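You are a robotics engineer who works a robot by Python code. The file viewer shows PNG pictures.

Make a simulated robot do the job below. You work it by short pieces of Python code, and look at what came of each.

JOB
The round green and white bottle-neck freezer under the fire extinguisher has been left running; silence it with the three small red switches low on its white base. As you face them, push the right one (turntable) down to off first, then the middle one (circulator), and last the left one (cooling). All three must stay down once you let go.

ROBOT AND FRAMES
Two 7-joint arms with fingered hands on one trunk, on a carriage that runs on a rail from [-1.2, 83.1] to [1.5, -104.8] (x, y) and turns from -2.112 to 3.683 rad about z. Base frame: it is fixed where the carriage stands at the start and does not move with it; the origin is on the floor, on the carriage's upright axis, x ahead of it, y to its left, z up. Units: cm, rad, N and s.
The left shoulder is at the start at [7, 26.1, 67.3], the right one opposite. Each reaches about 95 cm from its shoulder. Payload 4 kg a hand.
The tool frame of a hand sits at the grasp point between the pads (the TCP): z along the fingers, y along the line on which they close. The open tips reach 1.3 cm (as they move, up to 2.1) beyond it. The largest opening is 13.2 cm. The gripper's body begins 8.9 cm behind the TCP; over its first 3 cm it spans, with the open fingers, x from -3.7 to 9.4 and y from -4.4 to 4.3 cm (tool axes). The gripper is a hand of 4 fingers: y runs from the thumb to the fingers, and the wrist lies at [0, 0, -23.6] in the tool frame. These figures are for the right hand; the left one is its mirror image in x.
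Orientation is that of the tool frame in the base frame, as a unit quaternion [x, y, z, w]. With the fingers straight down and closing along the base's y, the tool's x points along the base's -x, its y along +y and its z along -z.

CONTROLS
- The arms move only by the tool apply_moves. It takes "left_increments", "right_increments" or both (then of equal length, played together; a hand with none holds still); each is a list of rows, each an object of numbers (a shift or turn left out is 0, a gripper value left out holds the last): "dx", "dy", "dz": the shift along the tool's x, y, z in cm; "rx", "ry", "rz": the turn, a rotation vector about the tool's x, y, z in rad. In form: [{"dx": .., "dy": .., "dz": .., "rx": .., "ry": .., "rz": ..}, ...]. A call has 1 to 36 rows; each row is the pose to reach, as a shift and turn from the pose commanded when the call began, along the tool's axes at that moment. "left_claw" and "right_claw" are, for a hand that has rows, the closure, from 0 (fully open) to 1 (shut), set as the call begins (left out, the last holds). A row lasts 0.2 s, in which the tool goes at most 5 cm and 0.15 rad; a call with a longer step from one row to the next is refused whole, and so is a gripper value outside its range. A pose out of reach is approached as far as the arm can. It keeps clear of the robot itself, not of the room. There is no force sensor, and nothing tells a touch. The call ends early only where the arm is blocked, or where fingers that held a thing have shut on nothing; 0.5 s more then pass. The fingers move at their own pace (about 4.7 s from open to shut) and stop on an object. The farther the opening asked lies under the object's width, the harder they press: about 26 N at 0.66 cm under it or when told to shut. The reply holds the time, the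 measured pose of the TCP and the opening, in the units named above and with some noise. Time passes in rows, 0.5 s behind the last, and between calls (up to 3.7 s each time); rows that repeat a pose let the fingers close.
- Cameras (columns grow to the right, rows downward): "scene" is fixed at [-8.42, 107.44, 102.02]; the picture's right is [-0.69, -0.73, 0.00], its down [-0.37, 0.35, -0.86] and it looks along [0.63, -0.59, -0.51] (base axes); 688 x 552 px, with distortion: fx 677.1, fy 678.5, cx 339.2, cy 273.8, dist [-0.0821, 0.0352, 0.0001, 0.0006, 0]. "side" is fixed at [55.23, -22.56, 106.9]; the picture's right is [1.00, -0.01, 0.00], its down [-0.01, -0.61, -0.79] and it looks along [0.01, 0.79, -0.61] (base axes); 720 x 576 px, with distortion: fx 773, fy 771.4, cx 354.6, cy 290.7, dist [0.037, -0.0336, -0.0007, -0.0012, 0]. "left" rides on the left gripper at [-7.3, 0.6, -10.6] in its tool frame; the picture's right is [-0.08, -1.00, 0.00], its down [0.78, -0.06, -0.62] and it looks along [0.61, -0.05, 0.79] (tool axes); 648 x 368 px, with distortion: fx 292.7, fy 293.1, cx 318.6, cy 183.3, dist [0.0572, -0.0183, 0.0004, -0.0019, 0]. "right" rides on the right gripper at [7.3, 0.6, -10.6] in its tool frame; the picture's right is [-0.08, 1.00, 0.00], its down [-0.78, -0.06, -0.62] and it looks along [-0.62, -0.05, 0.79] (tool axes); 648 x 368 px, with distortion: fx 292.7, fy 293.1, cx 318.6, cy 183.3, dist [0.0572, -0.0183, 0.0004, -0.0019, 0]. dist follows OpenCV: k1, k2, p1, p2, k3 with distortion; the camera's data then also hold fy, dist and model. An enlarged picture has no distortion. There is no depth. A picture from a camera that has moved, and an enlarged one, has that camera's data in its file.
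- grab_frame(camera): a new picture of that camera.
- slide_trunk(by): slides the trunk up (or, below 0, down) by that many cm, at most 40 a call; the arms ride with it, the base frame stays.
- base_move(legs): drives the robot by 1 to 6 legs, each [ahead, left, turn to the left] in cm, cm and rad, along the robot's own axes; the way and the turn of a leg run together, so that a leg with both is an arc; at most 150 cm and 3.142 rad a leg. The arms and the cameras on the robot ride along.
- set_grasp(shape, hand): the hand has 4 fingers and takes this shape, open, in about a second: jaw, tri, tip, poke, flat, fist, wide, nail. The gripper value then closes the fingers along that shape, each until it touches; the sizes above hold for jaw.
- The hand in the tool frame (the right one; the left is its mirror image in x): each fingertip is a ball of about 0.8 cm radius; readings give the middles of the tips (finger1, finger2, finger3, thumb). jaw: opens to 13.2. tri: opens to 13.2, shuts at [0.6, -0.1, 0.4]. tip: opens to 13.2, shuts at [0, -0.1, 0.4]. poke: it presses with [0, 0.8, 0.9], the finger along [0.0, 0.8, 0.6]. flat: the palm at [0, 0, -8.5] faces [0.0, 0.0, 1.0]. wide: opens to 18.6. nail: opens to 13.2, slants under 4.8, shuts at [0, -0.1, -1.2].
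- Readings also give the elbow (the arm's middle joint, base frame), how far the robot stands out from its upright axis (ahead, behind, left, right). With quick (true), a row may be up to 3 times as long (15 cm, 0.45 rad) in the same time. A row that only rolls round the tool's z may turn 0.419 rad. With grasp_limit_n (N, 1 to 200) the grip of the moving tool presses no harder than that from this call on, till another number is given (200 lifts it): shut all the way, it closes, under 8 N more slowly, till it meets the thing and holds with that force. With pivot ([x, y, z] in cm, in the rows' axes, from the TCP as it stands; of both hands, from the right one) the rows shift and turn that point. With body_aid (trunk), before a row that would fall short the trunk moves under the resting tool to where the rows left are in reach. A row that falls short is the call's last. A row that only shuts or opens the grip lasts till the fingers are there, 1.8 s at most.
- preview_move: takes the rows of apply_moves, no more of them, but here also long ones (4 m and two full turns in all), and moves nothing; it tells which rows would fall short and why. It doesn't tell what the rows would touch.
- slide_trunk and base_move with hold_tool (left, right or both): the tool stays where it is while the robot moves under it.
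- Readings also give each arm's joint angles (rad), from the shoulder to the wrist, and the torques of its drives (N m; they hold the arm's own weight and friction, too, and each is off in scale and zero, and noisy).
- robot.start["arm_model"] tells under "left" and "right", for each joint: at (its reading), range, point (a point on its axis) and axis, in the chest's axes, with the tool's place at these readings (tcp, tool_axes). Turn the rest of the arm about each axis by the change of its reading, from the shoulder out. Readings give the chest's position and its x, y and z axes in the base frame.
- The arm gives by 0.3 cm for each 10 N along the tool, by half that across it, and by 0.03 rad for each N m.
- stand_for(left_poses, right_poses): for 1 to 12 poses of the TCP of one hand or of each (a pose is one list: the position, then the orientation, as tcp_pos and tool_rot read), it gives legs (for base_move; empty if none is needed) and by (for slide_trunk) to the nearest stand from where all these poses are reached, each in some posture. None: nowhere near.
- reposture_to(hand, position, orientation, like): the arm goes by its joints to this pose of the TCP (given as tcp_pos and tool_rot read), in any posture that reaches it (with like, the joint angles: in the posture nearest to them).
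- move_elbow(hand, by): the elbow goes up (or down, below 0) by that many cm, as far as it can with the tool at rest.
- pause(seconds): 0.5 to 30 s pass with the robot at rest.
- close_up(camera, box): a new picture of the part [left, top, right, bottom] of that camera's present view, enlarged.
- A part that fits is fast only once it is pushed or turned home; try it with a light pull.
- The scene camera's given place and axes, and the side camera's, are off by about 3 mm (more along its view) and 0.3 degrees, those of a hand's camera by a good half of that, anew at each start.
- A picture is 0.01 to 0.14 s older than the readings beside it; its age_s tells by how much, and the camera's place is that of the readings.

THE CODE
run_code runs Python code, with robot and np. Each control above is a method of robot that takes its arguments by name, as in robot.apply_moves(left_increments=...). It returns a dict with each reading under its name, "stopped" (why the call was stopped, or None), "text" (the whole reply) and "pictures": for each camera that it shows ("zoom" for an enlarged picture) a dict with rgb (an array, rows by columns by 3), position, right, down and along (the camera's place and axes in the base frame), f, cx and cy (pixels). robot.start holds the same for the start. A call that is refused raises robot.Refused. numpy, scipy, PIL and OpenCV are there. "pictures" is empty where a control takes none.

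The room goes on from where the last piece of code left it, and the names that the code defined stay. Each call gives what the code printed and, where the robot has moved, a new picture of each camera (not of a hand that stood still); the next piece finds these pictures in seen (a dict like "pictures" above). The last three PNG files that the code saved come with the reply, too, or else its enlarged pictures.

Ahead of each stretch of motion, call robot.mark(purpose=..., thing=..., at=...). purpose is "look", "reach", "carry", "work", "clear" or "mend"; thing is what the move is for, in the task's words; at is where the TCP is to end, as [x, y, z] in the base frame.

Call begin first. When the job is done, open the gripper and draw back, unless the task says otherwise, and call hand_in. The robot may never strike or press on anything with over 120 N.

Request:
begin()

```text
The code runs in /workdir/runs/start0.
t: 0.0
left_tcp_pos: [47.54, 49.81, 47.75]
left_tool_rot: [0.0, 1.0, 0.0, 0.0]
left_grip_width: 13.17
left_shape: jaw
left_fingertips: [[-2.28, 7.45, 0.55], [0.03, 7.35, 0.53], [2.29, 7.44, 0.48], [0.02, -7.63, 0.49]]
left_joint angles: [0.888, 1.293, -0.611, 1.67, -1.723, 1.88, -1.304]
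left_joint torques: [14.58, 10.37, 7.99, 3.32, 0.76, -0.07, -0.13]
left_elbow: [18.01, 61.09, 61.75]
right_tcp_pos: [67.08, 2.27, 46.94]
right_tool_rot: [0.0, 1.0, -0.001, 0.0]
right_grip_width: 13.2
right_shape: jaw
right_fingertips: [[2.33, 7.4, 0.47], [-0.02, 7.42, 0.53], [-2.25, 7.43, 0.5], [-0.05, -7.47, 0.41]]
right_joint angles: [1.408, -0.038, -1.183, 1.133, 1.246, -1.848, -0.478]
right_joint torques: [25.58, -1.06, 6.76, 2.47, -0.93, 0.06, -0.05]
right_elbow: [43.72, -21.91, 62.54]
trunk travel left (down, up): [-15.1, 78.9]
robot x, y, heading: [0.17, -0.21, -0.0]
stands out: [71.7, 21.8, 104.3, 126.0]
chest position: [0.01, 0.09, 67.37]
chest axes: [[1.0, 0.0, 0.0], [0.0, 1.0, 0.0], [0.0, 0.0, 1.0]]
at 0 s; pictures: scene, right, left, side
```

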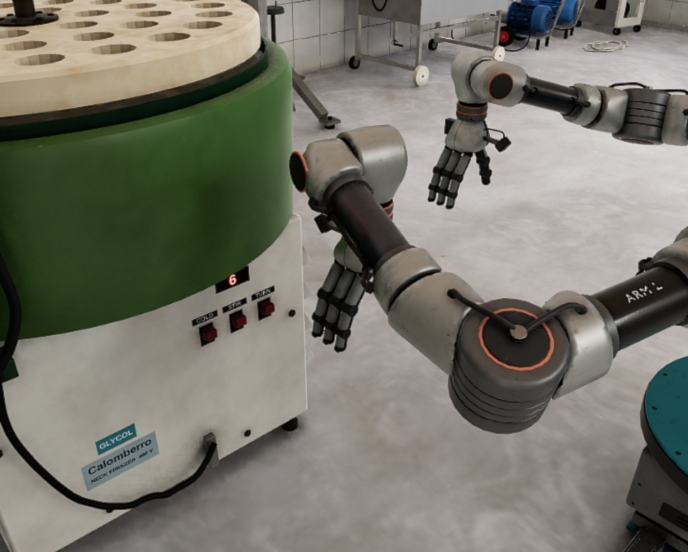

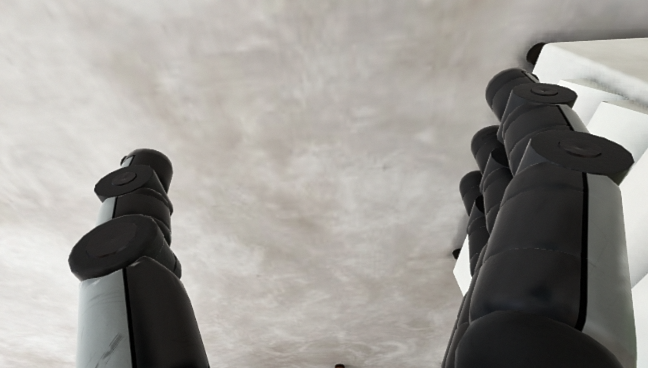

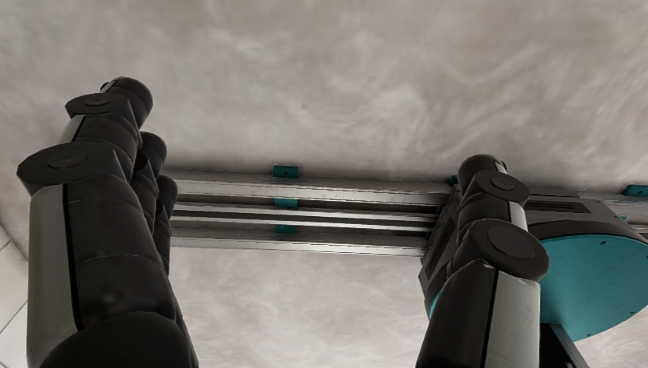

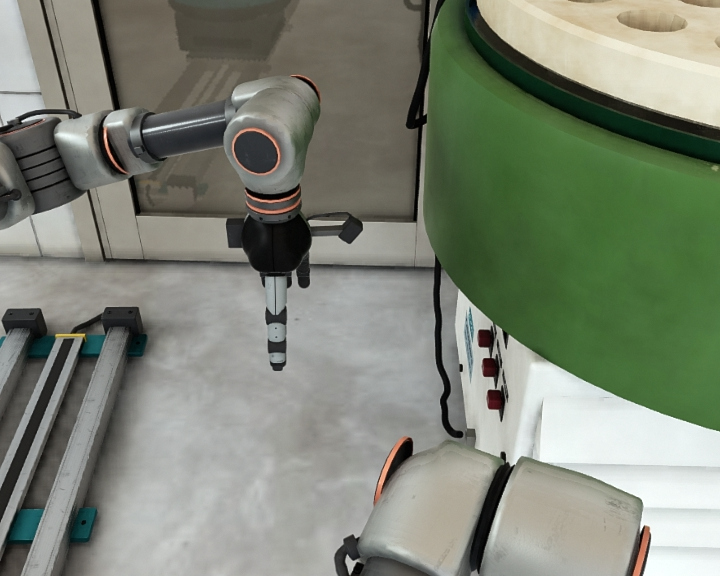

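```python
from PIL import Image
z1=robot.close_up(camera="scene", box=[180,260,300,360])['pictures']['zoom']
z2=robot.close_up(camera="side", box=[440,310,560,430])['pictures']['zoom']
for z in (z1,z2):
    print({k:(v if k!='rgb' else v.shape) for k,v in z.items()})
print(robot.start['arm_model'])
for c,z in robot.start['pictures'].items():
    print(c,{k:(v if k!='rgb' else v.shape) for k,v in z.items()})
```

```text
{'position': array([ -8.42, 107.44, 102.02]), 'right': array([-0.6853, -0.7283,  0.    ]), 'down': array([-0.3703,  0.3485, -0.8611]), 'along': array([ 0.6271, -0.5901, -0.5085]), 'f': 3697.2, 'cx': 888.3, 'cy': 75.4, 'age_s': 0.07, 'rgb': (548, 688, 3)}
{'position': array([ 55.23, -22.56, 106.9 ]), 'right': array([ 0.9999, -0.0125,  0.    ]), 'down': array([-0.0076, -0.6077, -0.7941]), 'along': array([ 0.0099,  0.794 , -0.6078]), 'f': 3722.9, 'cx': -339.4, 'cy': -93.2, 'age_s': 0.085, 'rgb': (579, 720, 3)}
{'left': {'at': [0.88907, 1.29329, -0.61017, 1.66958, -1.72194, 1.88059, -1.30411], 'range': [[-1.15192, 2.96706], [-0.40143, 2.56563], [-2.56563, 2.56563], [0.03491, 2.51327], [-2.86234, 2.86234], [-2.00713, 2.00713], [-3.00197, 3.00197]], 'point': [[7.0, 18.79, 0.0], [7.0, 26.1, 0.0], [9.38, 36.85, -1.93], [17.89, 61.44, -5.53], [28.55, 61.74, -2.75], [47.49, 49.85, 4.1], [47.49, 49.85, -1.4]], 'axis': [[0.0, -1.0, 0.0], [0.6301, 0.0, 0.7765], [-0.2127, -0.9617, 0.1726], [0.2511, -0.2245, -0.9416], [-0.9187, 0.251, -0.3048], [0.2636, 0.9646, 0.0001], [-0.0001, 0.0, 1.0]], 'slides': [False, False, False, False, False, False, False], 'tcp': [47.49, 49.86, -19.54], 'tool_axes': [[-1.0, 0.0, -0.0001], [0.0, 1.0, 0.0], [0.0001, 0.0, -1.0]]}, 'right': {'at': [1.40883, -0.03822, -1.18368, 1.13202, 1.24582, -1.84848, -0.47857], 'range': [[-1.15192, 2.96706],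 [-0.40143, 2.56563], [-2.56563, 2.56563], [0.03491, 2.51327], [-2.86234, 2.86234], [-2.00713, 2.00713], [-3.00197, 3.00197]], 'point': [[7.0, -18.79, 0.0], [7.0, -26.1, 0.0], [18.02, -25.68, -1.8], [43.83, -21.78, -4.82], [51.27, -13.88, -2.88], [66.96, 2.33, 3.28], [66.96, 2.33, -2.22]], 'axis': [[0.0, -1.0, 0.0], [-0.1612, 0.0, -0.9869], [0.9862, 0.0381, -0.1611], [0.1635, -0.3772, 0.9116], [0.4425, 0.8539, 0.274], [0.8878, -0.4602, 0.0005], [0.0004, -0.0004, -1.0]], 'slides': [False, False, False, False, False, False, False], 'tcp': [66.97, 2.32, -20.36], 'tool_axes': [[-1.0, -0.0003, -0.0004], [-0.0003, 1.0, -0.0004], [0.0004, -0.0004, -1.0]]}}
scene {'position': array([ -8.42, 107.44, 102.02]), 'right': array([-0.6853, -0.7283,  0.    ]), 'down': array([-0.3703,  0.3485, -0.8611]), 'along': array([ 0.6271, -0.5901, -0.5085]), 'f': 677.1, 'cx': 339.2, 'cy': 273.8, 'fy': 678.5, 'dist': array([-0.0821,  0.0352,  0.0001,  0.0006,  0.    ]), 'model': 'radial', 'age_s': 0.103, 'rgb': (552, 688, 3)}
right {'position': array([59.54,  2.81, 57.72]), 'right': array([ 0.0781,  0.9969, -0.0014]), 'down': array([ 0.7855, -0.0606,  0.616 ]), 'along': array([ 0.614 , -0.0493, -0.7878]), 'f': 292.7, 'cx': 318.6, 'cy': 183.3, 'fy': 293.1, 'dist': array([ 0.0572, -0.0183,  0.0004, -0.0019,  0.    ]), 'model': 'radial', 'age_s': 0.077, 'rgb': (368, 648, 3)}
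left {'position': array([54.82, 50.48, 58.34]), 'right': array([ 0.0775, -0.997 , -0.0014]), 'down': array([-0.7858, -0.0619,  0.6154]), 'along': array([-0.6136, -0.0465, -0.7883]), 'f': 292.7, 'cx': 318.6, 'cy': 183.3, 'fy': 293.1, 'dist': array([ 0.0572, -0.0183,  0.0004, -0.0019,  0.    ]), 'model': 'radial', 'age_s': 0.087, 'rgb': (368, 648, 3)}
side {'position': array([ 55.23, -22.56, 106.9 ]), 'right': array([ 0.9999, -0.0125,  0.    ]), 'down': array([-0.0076, -0.6077, -0.7941]), 'along': array([ 0.0099,  0.794 , -0.6078]), 'f': 773.0, 'cx': 354.6, 'cy': 290.7, 'fy': 771.4, 'dist': array([ 0.037 , -0.0336, -0.0007, -0.0012,  0.    ]), 'model': 'radial', 'age_s': 0.084, 'rgb': (576, 720, 3)}
at 2 s; pictures: 002_zoom.png, 003_zoom.png
```

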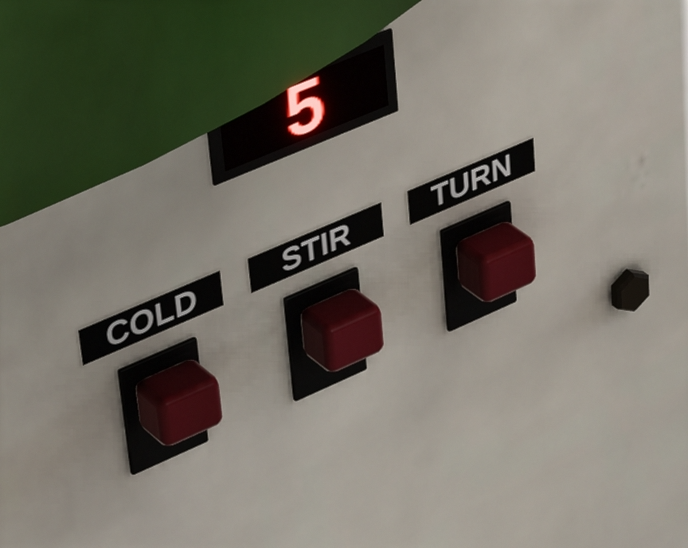

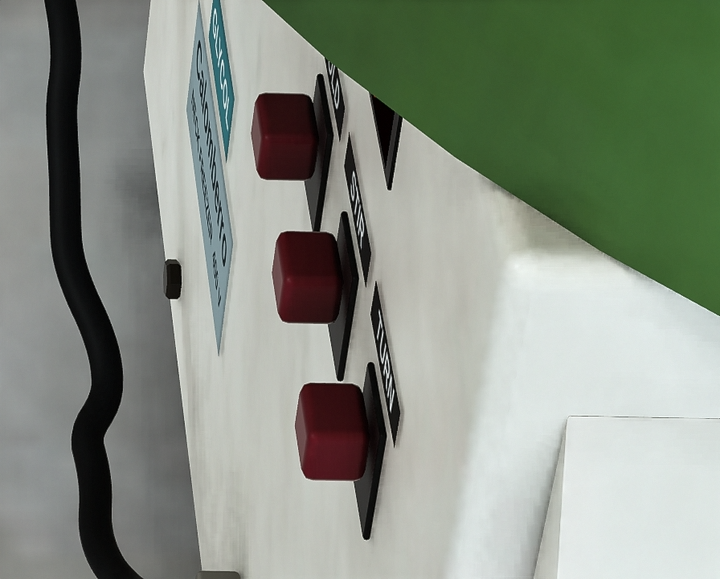

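```python
import cv2
def ray(p,u,v):
    if 'dist' in p:
        K=np.array([[p['f'],0,p['cx']],[0,p['fy'],p['cy']],[0,0,1]])
        x,y=cv2.undistortPoints(np.array([[[u,v]]],float),K,np.array(p['dist'])).ravel()
    else:
        x,y=(u-p['cx'])/p['f'],(v-p['cy'])/p['f']
    d=x*np.array(p['right'])+y*np.array(p['down'])+np.array(p['along'])
    return np.array(p['position'],float),d/np.linalg.norm(d)
def tri(*rs):
    A=np.zeros((3,3));b=np.zeros(3)
    for o,d in rs:
        M=np.eye(3)-np.outer(d,d);A+=M;b+=M@o
    P=np.linalg.solve(A,b)
    return P,[round(float(np.linalg.norm(np.cross(P-o,d))),2) for o,d in rs]
def proj(p,P):
    P=np.atleast_2d(P)-p['position']
    c=np.stack([P@p['right'],P@p['down'],P@p['along']],1)
    if 'dist' in p:
        K=np.array([[p['f'],0,p['cx']],[0,p['fy'],p['cy']],[0,0,1]])
        return cv2.projectPoints(c,np.zeros(3),np.zeros(3),K,np.array(p['dist']))[0].reshape(-1,2)
    return c[:,:2]/c[:,2:]*p['f']+[p['cx'],p['cy']]
np.set_printoptions(precision=3,suppress=True)
pts={'T_TL':((441,230),(371,362)),'T_TR':((510,201),(386,430)),'T_BR':((516,301),(367,540)),
'S_TL':((284,298),(345,211)),'S_TR':((357,267),(358,275)),'S_BR':((366,370),(341,380)),
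'C_TL':((118,370),(321,74)),'C_TR':((197,337),(333,132)),'C_BR':((207,440),(318,231)),
'disp_BR':((398,110),(390,190)),'TURNlab_BR':((535,170),(395,446)),'TURNlab_TL':((407,192),(377,282)),
'Tknob_frontTR':((535,243),(309,437)),'Tknob_frontTL':((489,261),(302,387)),'Tknob_frontBR':((535,278),(303,478))}
for k,(a,b) in pts.items():
    print(k,*tri(ray(z1,*a),ray(z2,*b)))
z3=robot.close_up(camera="scene", box=[220,280,290,340])['pictures']['zoom']
z4=robot.close_up(camera="side", box=[465,350,530,425])['pictures']['zoom']
z5=robot.close_up(camera="scene", box=[120,150,420,450])['pictures']['zoom']
```

```text
T_TL [75.089 48.891 36.624] [0.07, 0.07]
T_TR [74.973 46.218 36.69 ] [0.15, 0.15]
T_BR [74.98  46.162 32.646] [0.08, 0.08]
S_TL [75.345 54.899 36.617] [0.07, 0.07]
S_TR [75.231 52.192 36.656] [0.12, 0.12]
S_BR [75.217 52.197 32.64 ] [0.11, 0.11]
C_TL [75.598 60.892 36.601] [0.06, 0.06]
C_TR [75.464 58.153 36.659] [0.14, 0.14]
C_BR [75.459 58.228 32.751] [0.14, 0.14]
disp_BR [75.199 50.132 41.656] [0.08, 0.08]
TURNlab_BR [74.981 45.059 37.345] [0.09, 0.09]
TURNlab_TL [75.219 50.004 38.505] [0.06, 0.06]
Tknob_frontTR [73.118 46.639 36.074] [0.1, 0.1]
Tknob_frontTL [73.207 48.444 36.136] [0.09, 0.09]
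Tknob_frontBR [73.163 46.62  34.62 ] [0.03, 0.03]
at 5 s; pictures: 004_zoom.png, 005_zoom.png, 006_zoom.png
```

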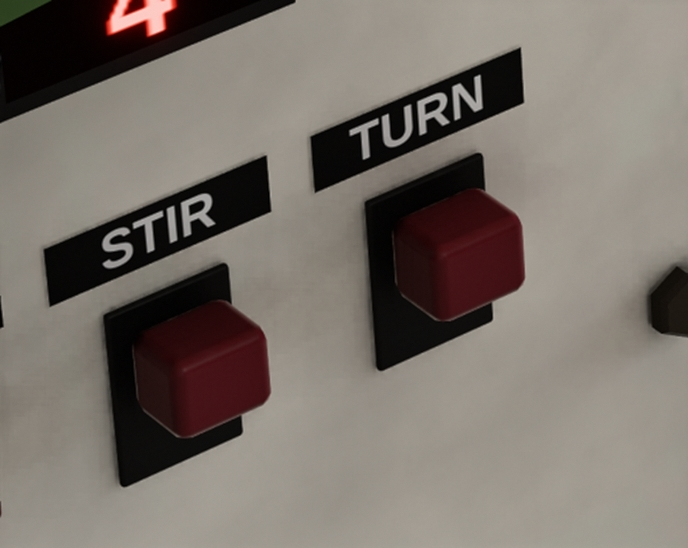

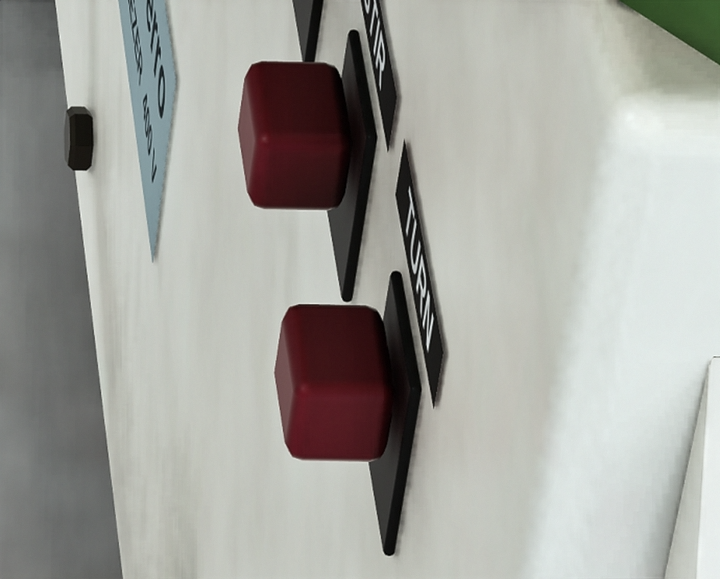

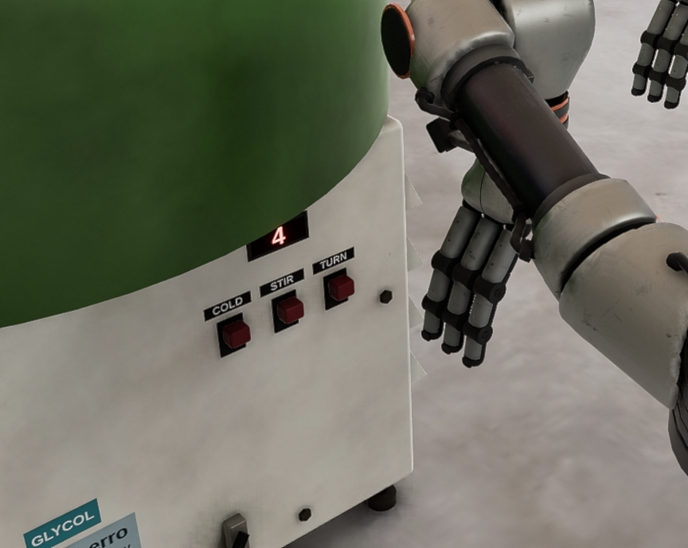

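```python
from scipy.optimize import least_squares
from scipy.spatial.transform import Rotation as Rot, Slerp
S=robot.start['pictures']['scene'];D=robot.start['pictures']['side']
rs=[ray(S,*p) for p in [(25,338),(100,326),(150,311),(215,283),(250,261),(280,234)]]+[ray(D,*p) for p in [(440,265),(460,290),(500,327),(550,362),(600,387),(650,408),(719,431)]]
rs+=[ray(z1,0,226),ray(z1,208,132),ray(z1,421,0),ray(z2,263,0),ray(z2,500,187),ray(z2,719,316)]
def res(p):
    out=[]
    for o,d in rs:
        P=o+d*(p[3]-o[2])/d[2]
        out.append(np.hypot(P[0]-p[0],P[1]-p[1])-p[2])
    return out
f=least_squares(res,[105,68,40,48]);print(f.x,np.round(f.fun,2))
drum=f.x
for y in (40,47.5,53.5,59.5,68): print(y,drum[0]-np.sqrt(drum[2]**2-(y-drum[1])**2))
robot.mark(purpose="reach",thing="right red switch (turntable)",at=[73.5,47.5,38.0])
r=robot.set_grasp(shape="poke",hand="left");print(r['text'])
a=robot.close_up(camera="scene", box=[270,190,430,370])['pictures']['zoom']
b=robot.close_up(camera="side", box=[190,190,390,390])['pictures']['zoom']
c=robot.grab_frame(camera="left")['pictures']['left']
Image.fromarray(a['rgb']).save('a.png');Image.fromarray(b['rgb']).save('b.png');Image.fromarray(c['rgb']).save('c.png')
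```

```text
[107.645  67.315  41.838  50.105] [-0.15  0.17  0.01 -0.15 -0.21  0.03  0.12 -0.04 -0.1   0.05 -0.09 -0.06
  0.1   0.09  0.1   0.12 -0.06  0.02  0.05]
40 75.95432499359887
47.5 70.7969880008303
53.5 68.15375914466149
59.5 66.54341218718059
68 65.81260352276595
t: 6.4
left_tcp_pos: [47.54, 49.81, 47.76]
left_tool_rot: [0.0, 1.0, 0.0, 0.0]
left_grip_width: 0.0
left_shape: poke
left_fingertips: [[-2.32, 0.81, -3.02], [0.02, 1.41, -2.92], [2.25, 0.87, -3.05], [0.01, 0.16, 0.22]]
left_joint angles: [0.89, 1.293, -0.611, 1.67, -1.723, 1.881, -1.304]
left_joint torques: [14.46, 9.64, 8.24, 2.61, 0.85, -0.12, -0.09]
left_elbow: [18.01, 61.09, 61.75]
right_tcp_pos: [67.08, 2.27, 46.94]
right_tool_rot: [0.0, 1.0, -0.001, 0.0]
right_grip_width: 13.2
right_shape: jaw
right_fingertips: [[2.33, 7.4, 0.47], [-0.02, 7.42, 0.53], [-2.25, 7.43, 0.5], [-0.05, -7.47, 0.41]]
right_joint angles: [1.408, -0.038, -1.183, 1.133, 1.246, -1.848, -0.478]
right_joint torques: [25.59, -1.14, 6.85, 2.42, -0.9, 0.02, -0.05]
right_elbow: [43.72, -21.91, 62.54]
trunk travel left (down, up): [-15.1, 78.9]
robot x, y, heading: [0.17, -0.21, -0.0]
stands out: [71.7, 21.8, 104.3, 126.0]
chest position: [0.01, 0.09, 67.37]
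chest axes: [[1.0, 0.0, 0.0], [0.0, 1.0, 0.0], [0.0, 0.0, 1.0]]
at 7 s; pictures: scene, left, side, a.png, b.png, c.png
```

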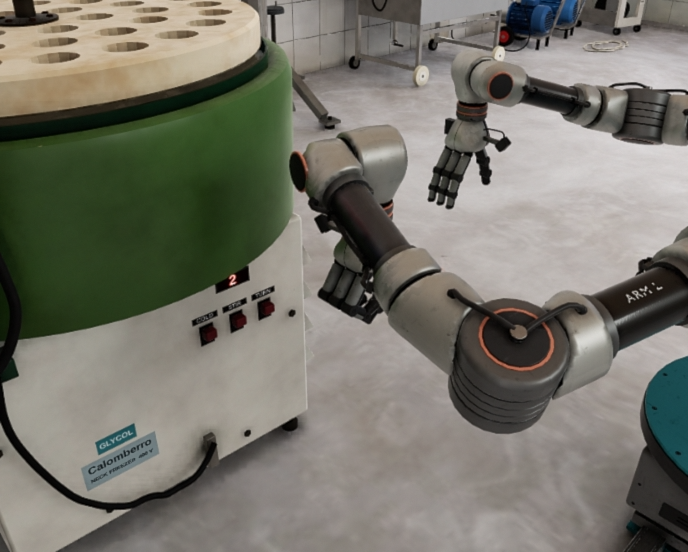

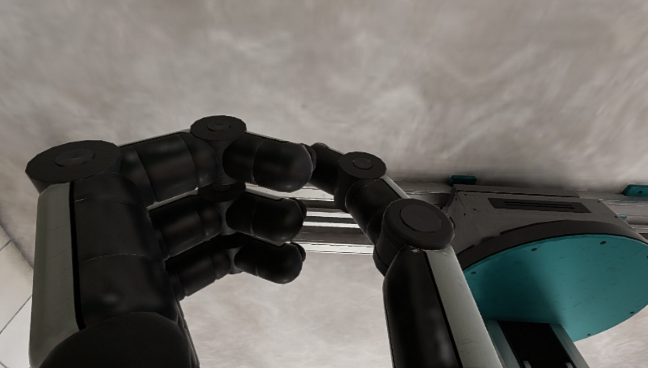

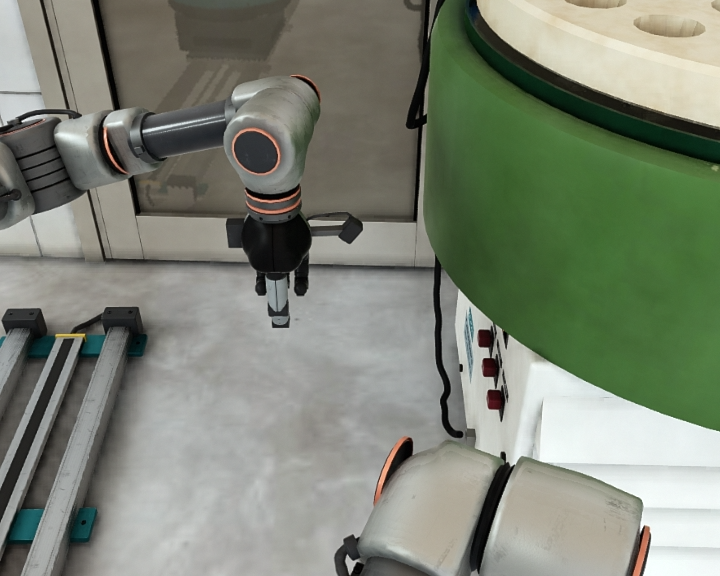

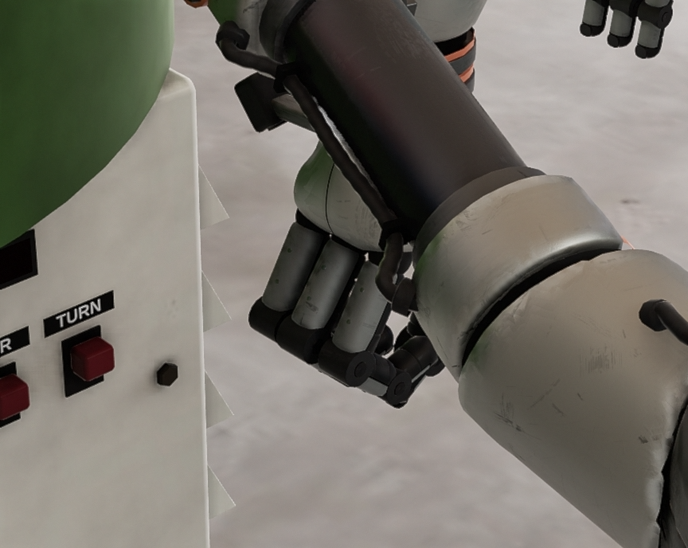

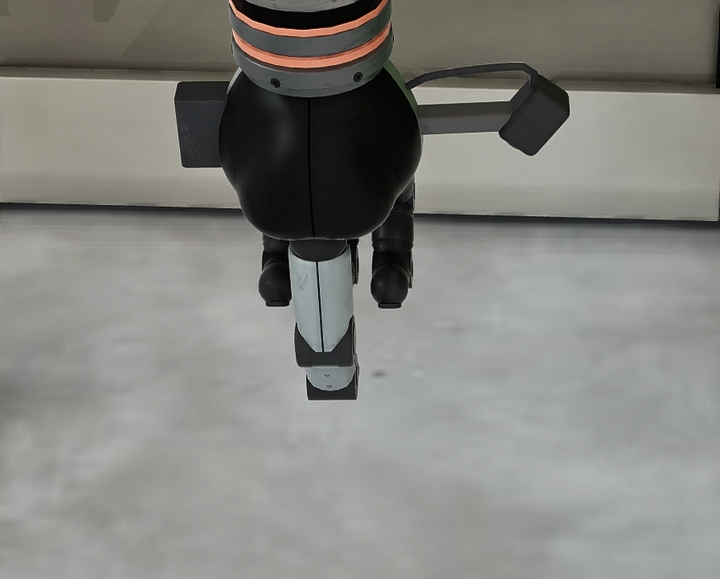

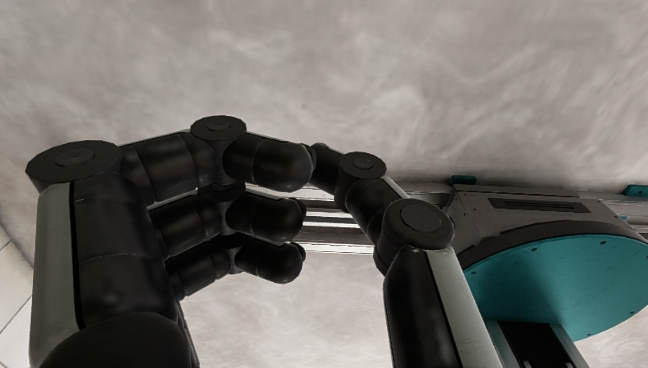

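```python
def pose(r): return np.array(r['left_tcp_pos']),Rot.from_quat(r['left_tool_rot'])
p0,R0=pose(r)
def totool(pic,u,v,xp,p,R):
    o,d=ray(pic,u,v);o=R.inv().apply(o-p);d=R.inv().apply(d)
    return o+d*(xp-o[0])/d[0]
for n,uv,xp in [('f PIP',(73,158),-3.25),('f DIP',(218,127),-3.15),('th DIP',(362,163),-0.85),('th PIP',(418,217),-0.95)]:
    print(n,totool(c,*uv,xp,p0,R0))
# panel frame
yaw=-np.arctan2(75.598-75.089,60.892-48.891)
n_in=np.array([np.cos(yaw),np.sin(yaw),0]); lft=np.array([-np.sin(yaw),np.cos(yaw),0]); up=np.array([0,0,1.])
print(yaw,n_in,lft)
plate={'T':np.array([75.03,47.53,34.65]),'S':np.array([75.28,53.54,34.65]),'C':np.array([75.53,59.54,34.65])}
def orient(pitch,yw=0):
    h=Rot.from_rotvec([0,0,yw]).apply(n_in)
    z=h*np.cos(pitch)-up*np.sin(pitch); y=-up*np.cos(pitch)-h*np.sin(pitch)
    return Rot.from_matrix(np.stack([np.cross(y,z),y,z],1))
def rows(p,R,poses):
    out=[]
    for q,Q in poses:
        d=R.inv().apply(q-p);w=(R.inv()*Q).as_rotvec()
        out.append(dict(dx=float(d[0]),dy=float(d[1]),dz=float(d[2]),rx=float(w[0]),ry=float(w[1]),rz=float(w[2])))
    return out
for pitch in (10,20,30):
    Rt=orient(np.radians(pitch))
    pre=plate['T']-n_in*6+up*3.6
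    sl=Slerp([0,1],Rot.concatenate([R0,Rt]))
    N=18
    P=[(p0+(pre-p0)*s,sl(s)) for s in np.linspace(0,1,N+1)[1:]]
    P+=[(plate[k]-n_in*1.6+up*h,Rt) for k in 'TSC' for h in (3.6,0.5,3.6)]
    print(pitch,(R0.inv()*Rt).magnitude(),robot.preview_move(left_increments=rows(p0,R0,P))['text'])
zz=robot.close_up(camera="left", box=[200,90,480,290])['pictures']['zoom']
```

```text
f PIP [-3.25   5.735 -5.044]
f DIP [-3.15   3.235 -2.957]
th DIP [-0.85  -1.56  -0.822]
th PIP [-0.95  -2.98  -3.863]
-0.04238772769582805 [ 0.999 -0.042  0.   ] [0.042 0.999 0.   ]
10 1.9695924532912512 every row is in reach
left fingertips at the last pose, as now bent (base frame): [[70.5, 62.1, 37.8], [70.4, 59.8, 37.8], [70.2, 57.5, 37.8], [74.3, 59.6, 38.2]]
20 1.876071726093398 every row is in reach
left fingertips at the last pose, as now bent (base frame): [[70.5, 62.1, 38.4], [70.4, 59.8, 38.4], [70.2, 57.5, 38.4], [74.3, 59.6, 38.1]]
30 1.79078515775513 every row is in reach
left fingertips at the last pose, as now bent (base frame): [[70.6, 62.1, 39.0], [70.5, 59.8, 39.0], [70.3, 57.5, 39.0], [74.2, 59.6, 38.1]]
at 10 s; pictures: scene, side, 015_zoom.png
```

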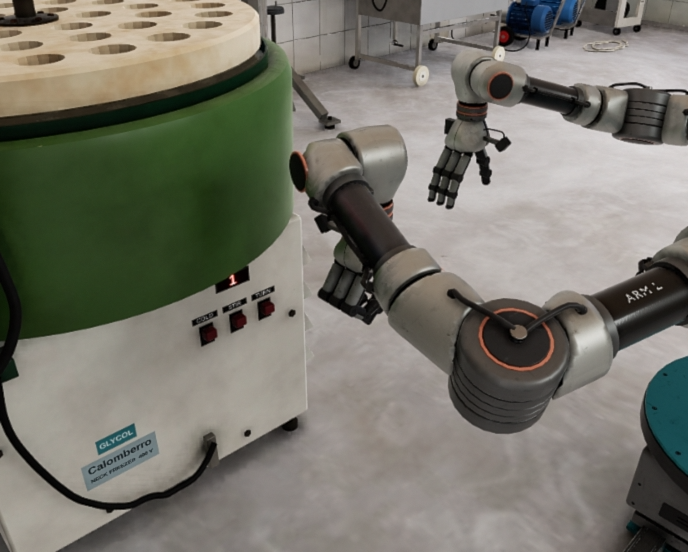

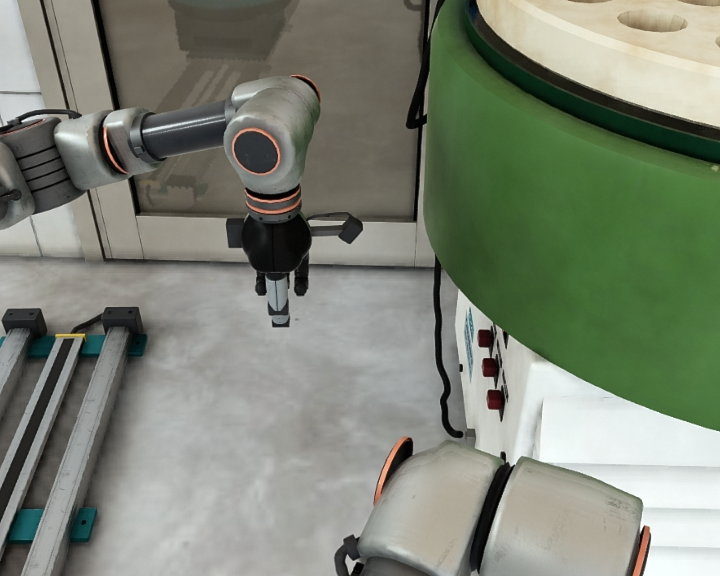

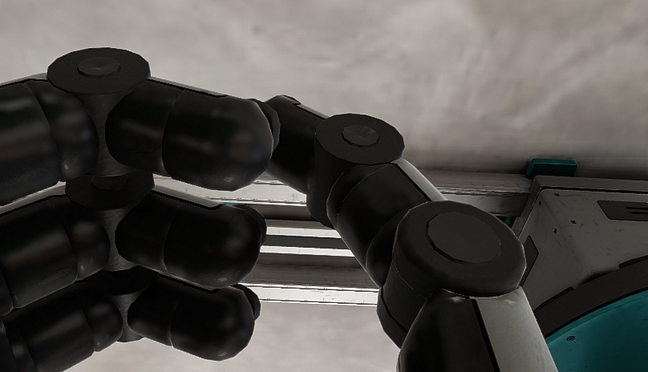

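```python
Rt=orient(np.radians(18))
TIP=np.array([0,0.16,0.22])
def tcp_for(k,out,z,R=None,side=0):
    R=R or Rt
    b=plate[k]-n_in*out+lft*side; b=np.array([b[0],b[1],z])
    return b-R.apply(TIP)
pre=tcp_for('T',4.2,37.9)
hand=np.array([[x,y,z] for x in(-4,4) for y in(-4.6,6.8) for z in(-13.8,-3)]+[[-9.6,y,z] for y in(-3,4) for z in(-13.5,-9)]+[[x,y,z] for x in(-7,7) for y in(-7,7) for z in(-19,-29)])
def clr(p,R):
    W=p+R.apply(hand)
    dr=np.hypot(W[:,0]-drum[0],W[:,1]-drum[1])-drum[2]; dz=drum[3]-W[:,2]
    return np.min(np.where((dr>0)&(dz>0),np.hypot(dr,dz),np.maximum(dr,dz)))
N=20
t=np.linspace(0,1,N+1)[1:]
s=0.75*(3*t**2-2*t**3)+0.25*t
sl=Slerp([0,1],Rot.concatenate([R0,Rt]))
P=[(p0+(pre-p0)*u,sl(min(u,1))) for u in s]
cl=[clr(*q) for q in P];print(np.round(cl,1),clr(tcp_for('C',1.3,38),Rt), np.max(np.diff(s))*(R0.inv()*Rt).magnitude())
if min(cl)>3:
    robot.mark(purpose="reach",thing="right red switch (turntable)",at=[float(v) for v in pre])
    r=robot.apply_moves(left_increments=rows(p0,R0,P));print(r['text']);print(pre,Rt.as_quat())
    cmd=(pre,Rt)
    a=robot.close_up(camera="scene", box=[190,255,330,365])['pictures']['zoom']
    b=robot.close_up(camera="side", box=[420,310,550,430])['pictures']['zoom']
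```

```text
[10.2  9.8  9.4  9.   8.5  7.9  7.1  6.3  5.7  5.1  4.7  4.4  4.2  4.1
  4.3  4.9  5.5  6.   6.4  6.7] 4.681152781174543 0.1298682719012227
t: 14.6
left_tcp_pos: [70.69, 47.65, 38.23]
left_tool_rot: [-0.558, 0.585, -0.424, 0.408]
left_grip_width: 0.0
left_shape: poke
left_fingertips: [[-2.29, 1.06, -3.34], [-0.03, 1.13, -3.29], [2.24, 1.12, -3.36], [-0.04, 0.07, 0.36]]
left_joint angles: [0.262, 0.951, -0.234, 1.538, -2.339, 0.368, 0.173]
left_joint torques: [14.31, 12.92, 8.15, 7.02, 0.75, -0.87, -0.02]
left_elbow: [15.7, 56.04, 46.79]
right_tcp_pos: [67.07, 2.27, 46.95]
right_tool_rot: [0.0, 1.0, -0.001, 0.0]
right_grip_width: 13.2
right_shape: jaw
right_fingertips: [[2.33, 7.4, 0.47], [-0.02, 7.42, 0.53], [-2.25, 7.43, 0.5], [-0.05, -7.47, 0.41]]
right_joint angles: [1.408, -0.038, -1.183, 1.133, 1.246, -1.848, -0.478]
right_joint torques: [25.56, -1.05, 6.73, 2.45, -0.9, 0.04, -0.03]
right_elbow: [43.72, -21.91, 62.54]
left joints allow a turn about the tool's z of: [4.014, -4.712]
trunk travel left (down, up): [-15.1, 78.9]
robot x, y, heading: [0.17, -0.21, -0.0]
stands out: [72.3, 21.8, 104.3, 126.0]
chest position: [0.0, 0.09, 67.37]
chest axes: [[1.0, 0.0, 0.0001], [0.0, 1.0, 0.0], [-0.0001, 0.0, 1.0]]
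[70.674 47.715 38.12 ] [-0.56   0.584 -0.424  0.407]
at 15 s; pictures: scene, left, side, 018_zoom.png, 019_zoom.png
```

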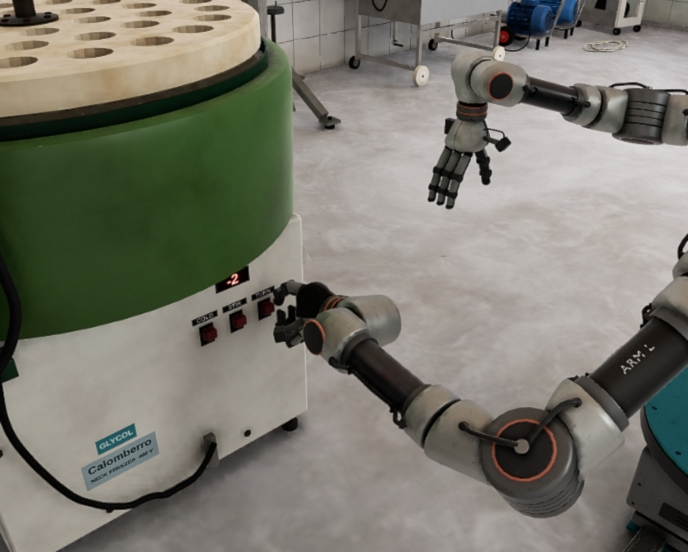

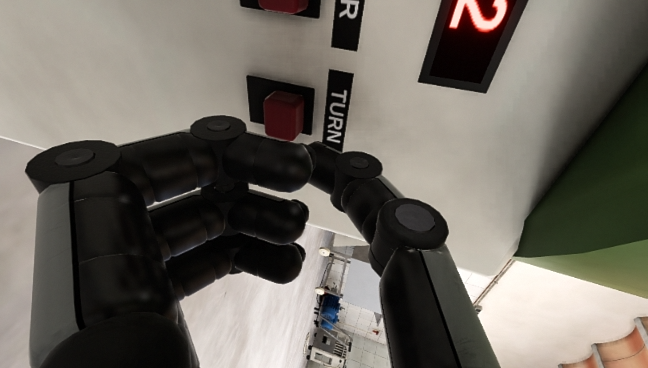

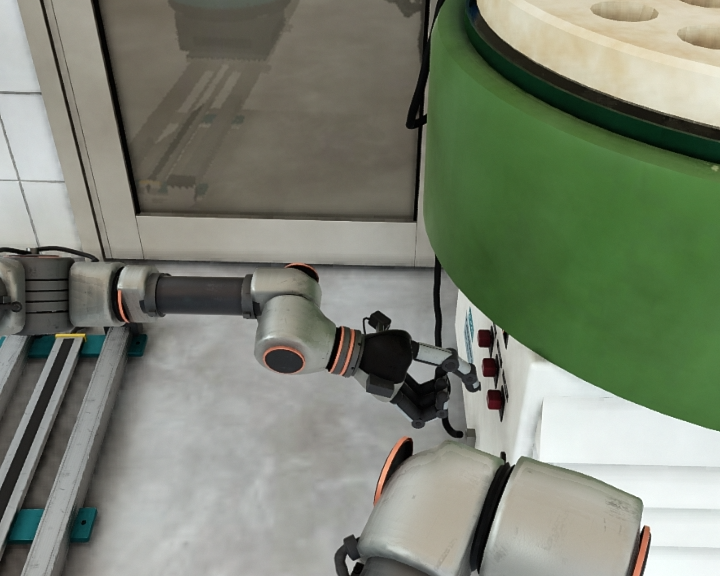

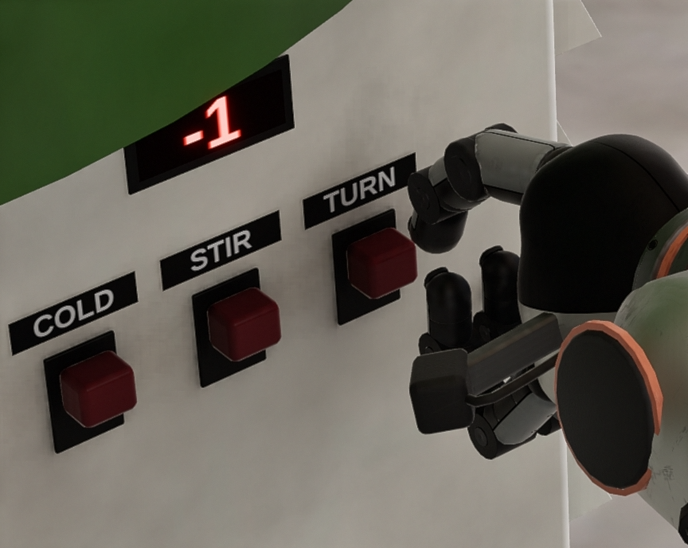

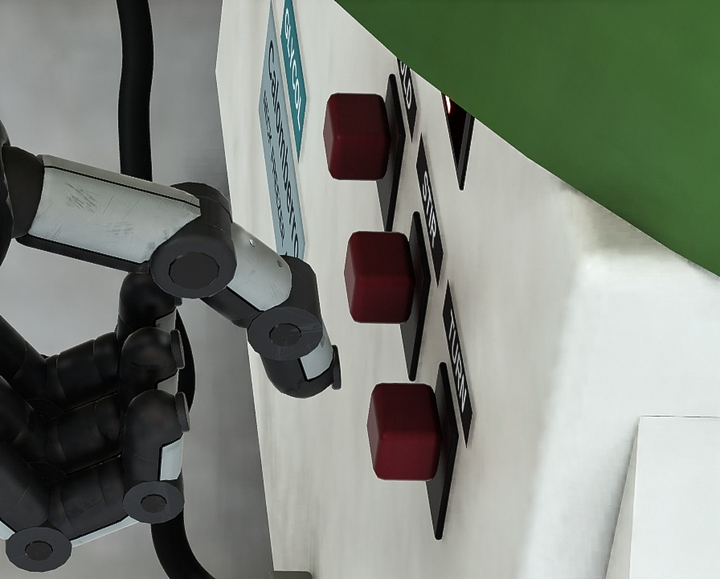

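```python
p,R=pose(r)
ball=p+R.apply(r['left_fingertips'][3]);print('ball',ball,proj(a,ball),proj(b,ball))
print('seen',tri(ray(a,437,228),ray(b,301,366)))
print('nail',tri(ray(a,410,228),ray(b,337,346)))
L=seen['left']
for n,uv,sc,sd in [('TL',(314,88),(441,230),(371,362)),('TR',(311,134),(510,201),(386,430)),('BR',(249,122),(516,301),(367,540))]:
    print(n,tri(ray(L,*uv),ray(z2,*sd)),tri(ray(z1,*sc),ray(z2,*sd))[0],proj(L,tri(ray(z1,*sc),ray(z2,*sd))[0]))
h=robot.close_up(camera="left", box=[200,0,440,170])['pictures']['zoom']
```

```text
ball [71.013 47.677 38.053] [[426.134 232.461]] [[300.083 358.745]]
seen (array([70.941, 47.278, 38.13 ]), [0.04, 0.04])
nail (array([71.87 , 47.913, 38.086]), [0.19, 0.19])
TL (array([75.208, 49.15 , 36.46 ]), [0.02, 0.02]) [75.089 48.891 36.624] [[315.627  94.487]]
TR (array([75.122, 46.482, 36.503]), [0.05, 0.05]) [74.973 46.218 36.69 ] [[313.717 139.353]]
BR (array([75.073, 46.352, 32.492]), [0.03, 0.03]) [74.98  46.162 32.646] [[251.233 125.769]]
at 17 s; pictures: 021_zoom.png
```

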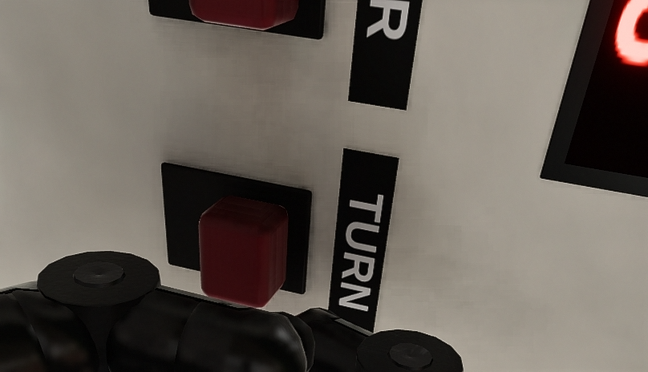

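```python
for k in plate: plate[k]=plate[k]+np.array([0.1,0.27,-0.14])
def onplane(pic,u,v,P0,n):
    o,d=ray(pic,u,v);return o+d*((P0-o)@n)/(d@n)
def loc(P,k='T'): d=P-plate[k];return np.array([-d@n_in,d@lft,P[2]])
for n,uv in [('plate TL',(311,191)),('plate BL',(162,163)),('plate TR',(304,294)),('plate BR',(169,265))]:
    print(n,loc(onplane(h,*uv,plate['T'],n_in)))
# fit a rounded box to the knob's outlines
def outline(pic,seed):
    im=cv2.GaussianBlur(pic['rgb'],(3,3),0).astype(float)
    m=((im[...,0]>1.7*im[...,1]+4)&(im[...,0]>16)).astype(np.uint8)
    m=cv2.morphologyEx(m,cv2.MORPH_CLOSE,np.ones((7,7),np.uint8))
    n,lab=cv2.connectedComponents(m);mm=(lab==lab[int(seed[1]),int(seed[0])]).astype(np.uint8)
    return cv2.findContours(mm,cv2.RETR_EXTERNAL,cv2.CHAIN_APPROX_NONE)[0][0].reshape(-1,2).astype(float)
ang=np.linspace(0,2*np.pi,36,endpoint=False);U=np.stack([np.cos(ang),np.sin(ang)],1)
def support(pic,q,k):
    out,side,z,ho,hs,hz,rad,tilt=q
    C=plate[k]-n_in*out+lft*side;C[2]=z
    e1=-n_in*np.cos(tilt)+up*np.sin(tilt);e3=up*np.cos(tilt)+n_in*np.sin(tilt)
    V=np.array([C+i*(ho-rad)*e1+j*(hs-rad)*lft+l*(hz-rad)*e3 for i in(-1,1) for j in(-1,1) for l in(-1,1)])
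    uv=proj(pic,V);dep=(V-pic['position'])@pic['along']
    return (uv@U.T+(rad*pic['f']/dep)[:,None]).max(0),dep.mean()/pic['f']
obs=[(z3,outline(z3,(470,260))),(z4,outline(z4,(335,410))),(h,outline(h,(235,260)))]
def rr(q):
    o=[]
    for pic,c_ in obs:
        s_,sc=support(pic,q[:8],'T');e=(s_-(c_@U.T).max(0))*sc;o+=list(e)
    return o
fk=least_squares(rr,[1,0,35.2,.9,1,.9,.3,0]);print(fk.x,np.std(fk.fun))
```

```text
plate TL [-0.     1.358 36.503]
plate BL [ 0.     1.352 32.584]
plate TR [-0.    -1.397 36.492]
plate BR [-0.    -1.432 32.56 ]
[ 1.091 -0.153 35.272  0.784  1.072  0.855  0.253 -0.047] 0.10126750989374456
at 17 s; pictures: none, as the robot has not moved
```

```python
TIP=np.array([0,0.07,0.36])
def go(P,**kw):
    global cmd,r
    r=robot.apply_moves(left_increments=rows(*cmd,P),**kw)
    cmd=P[-1]
    p,R=pose(r)
    print('stopped',r['stopped'],'tcp',p,'cmd',cmd[0],'thumb',r['left_fingertips'][3],'ball',p+R.apply(r['left_fingertips'][3]),'tq',r['left_joint torques'])
    return r
def L3(v): return [float(x) for x in v]
OUT=1.35
P=[(tcp_for('T',o,z),Rt) for o,z in [(3.2,37.9),(2.0,37.8),(1.45,37.55),(OUT,37.1),(OUT,36.65),(OUT,36.2),(OUT,35.8),(OUT,35.5)]]
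robot.mark(purpose="work",thing="right red switch (turntable)",at=L3(P[-1][0]))
go(P)
def look():
    global a,b,h
    a=robot.close_up(camera="scene", box=[180,255,320,365])['pictures']['zoom']
    b=robot.close_up(camera="side", box=[420,310,550,430])['pictures']['zoom']
    h=robot.close_up(camera="left", box=[180,0,480,300])['pictures']['zoom']
look()
```

```text
stopped None tcp [73.35 48.02 35.79] cmd [73.461 47.871 35.678] thumb [-0.04, 0.07, 0.36] ball [73.672 48.047 35.613] tq [16.19, 13.1, 7.34, 6.58, 0.75, -0.76, -0.1]
at 19 s; pictures: scene, left, side, 023_zoom.png, 024_zoom.png, 025_zoom.png
```

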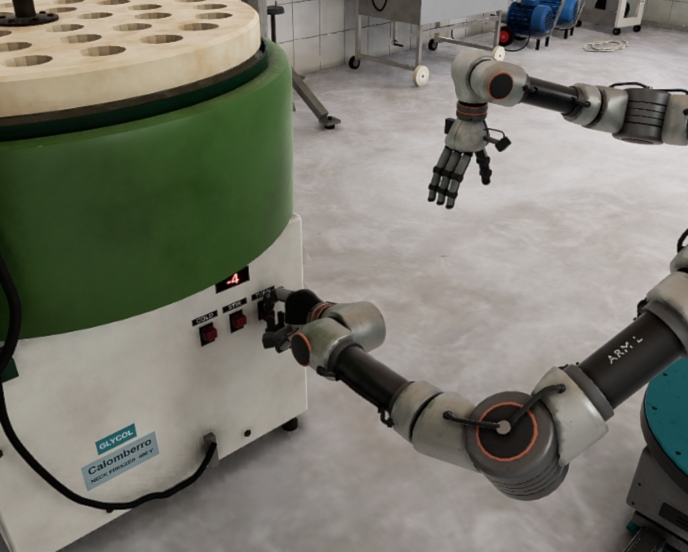

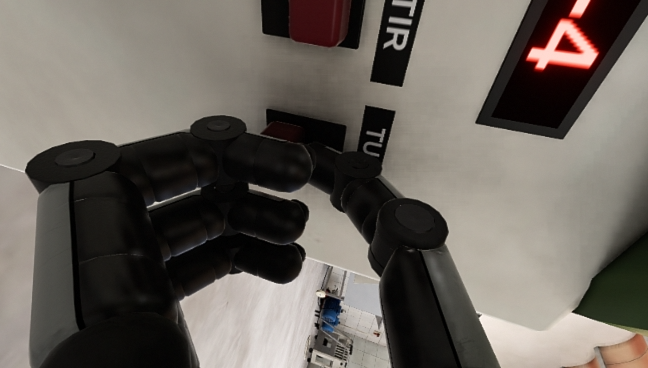

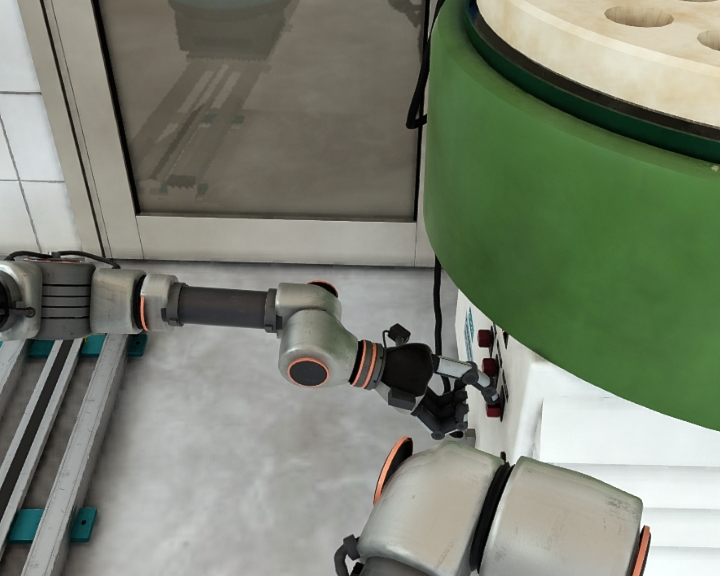

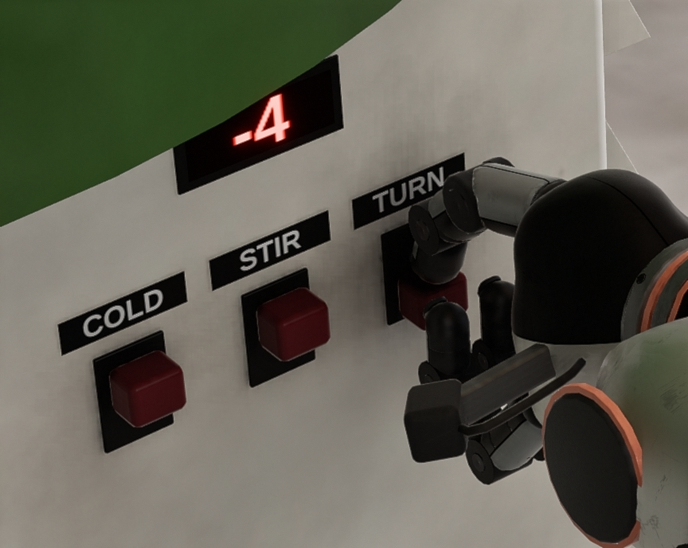

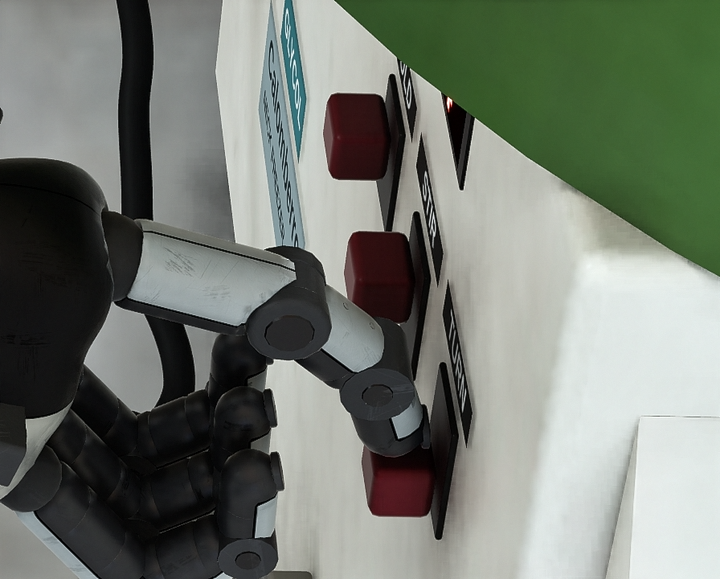

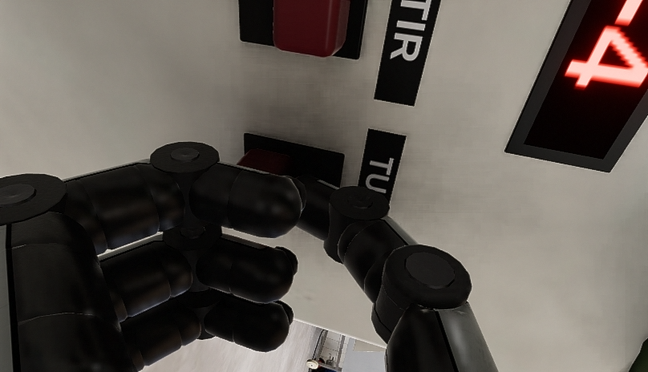

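```python
def dropof(pic,k):
    seedz={'T':(335,455),'S':(305,300),'C':(285,160)}[k]
    c0=outline(z2,seedz); u0=c0[c0[:,1]>c0[:,1].max()-1.5].mean(0)
    P0=onplane(z2,*u0,plate[k]-lft*1.27,lft)
    sd=proj(pic,P0+up*(0.2))[0]
    c1=outline(pic,sd);u1=c1[c1[:,1]>c1[:,1].max()-1.5].mean(0)
    return P0[2]-onplane(pic,*u1,plate[k]-lft*1.27,lft)[2]
print({k:round(dropof(b,k),2) for k in 'TSC'})
fr=[robot.grab_frame(camera="side") for i in range(4)]
print([f_['text'][-60:] for f_ in fr])
Image.fromarray(np.vstack([f_['pictures']['side']['rgb'][0:110,460:720] for f_ in fr])).resize((520,880)).save('a.png')
```

```text
{'T': np.float64(1.4), 'S': np.float64(-0.02), 'C': np.float64(0.0)}
['taken', 'taken', 'taken', 'taken']
at 19 s; pictures: a.png
```

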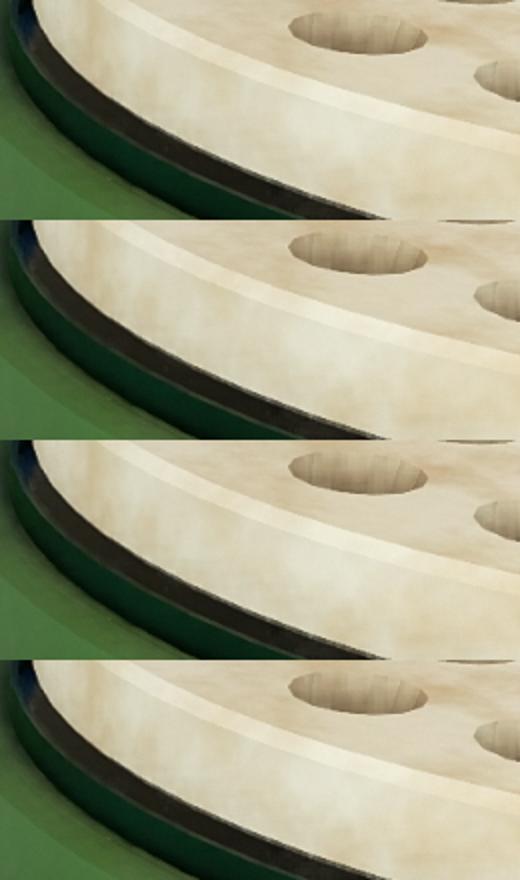

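```python
def over(k0,k1,thing):
    P=[(tcp_for(k0,o,z,side=s_),Rt) for o,z,s_ in [(1.45,36.3,0.15),(1.7,37.3,1.0),(1.8,38.0,2.6),(1.7,38.15,4.3),(1.45,37.95,5.5)]]+[(tcp_for(k1,OUT,37.5),Rt)]
    robot.mark(purpose="reach",thing=thing,at=L3(P[-1][0]));go(P)
def press(k,thing):
    P=[(tcp_for(k,OUT,z),Rt) for z in (37.1,36.65,36.2,35.8,35.5)]
    robot.mark(purpose="work",thing=thing,at=L3(P[-1][0]));go(P)
def sidez(): return robot.close_up(camera="side", box=[420,310,550,430])['pictures']['zoom']
over('T','S',"middle red switch (circulator)")
dT=dropof(sidez(),'T');print('T drop',dT)
if 1.25<dT<1.6 and r['stopped'] is None:
    press('S',"middle red switch (circulator)")
look();print({k:round(dropof(b,k),2) for k in 'TSC'})
```

```text
stopped None tcp [73.99 53.92 37.84] cmd [73.711 53.881 37.678] thumb [-0.04, 0.07, 0.36] ball [74.312 53.945 37.661] tq [15.69, 13.26, 7.43, 5.35, 0.69, -0.8, -0.06]
T drop 1.4041526194150862
stopped None tcp [73.62 53.98 35.68] cmd [73.711 53.881 35.678] thumb [-0.04, 0.07, 0.36] ball [73.942 54.005 35.502] tq [15.63, 13.74, 7.06, 6.2, 0.61, -0.6, -0.06]
{'T': np.float64(1.4), 'S': np.float64(1.4), 'C': np.float64(17.02)}
at 22 s; pictures: scene, left, side, 034_zoom.png, 035_zoom.png, 036_zoom.png
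```

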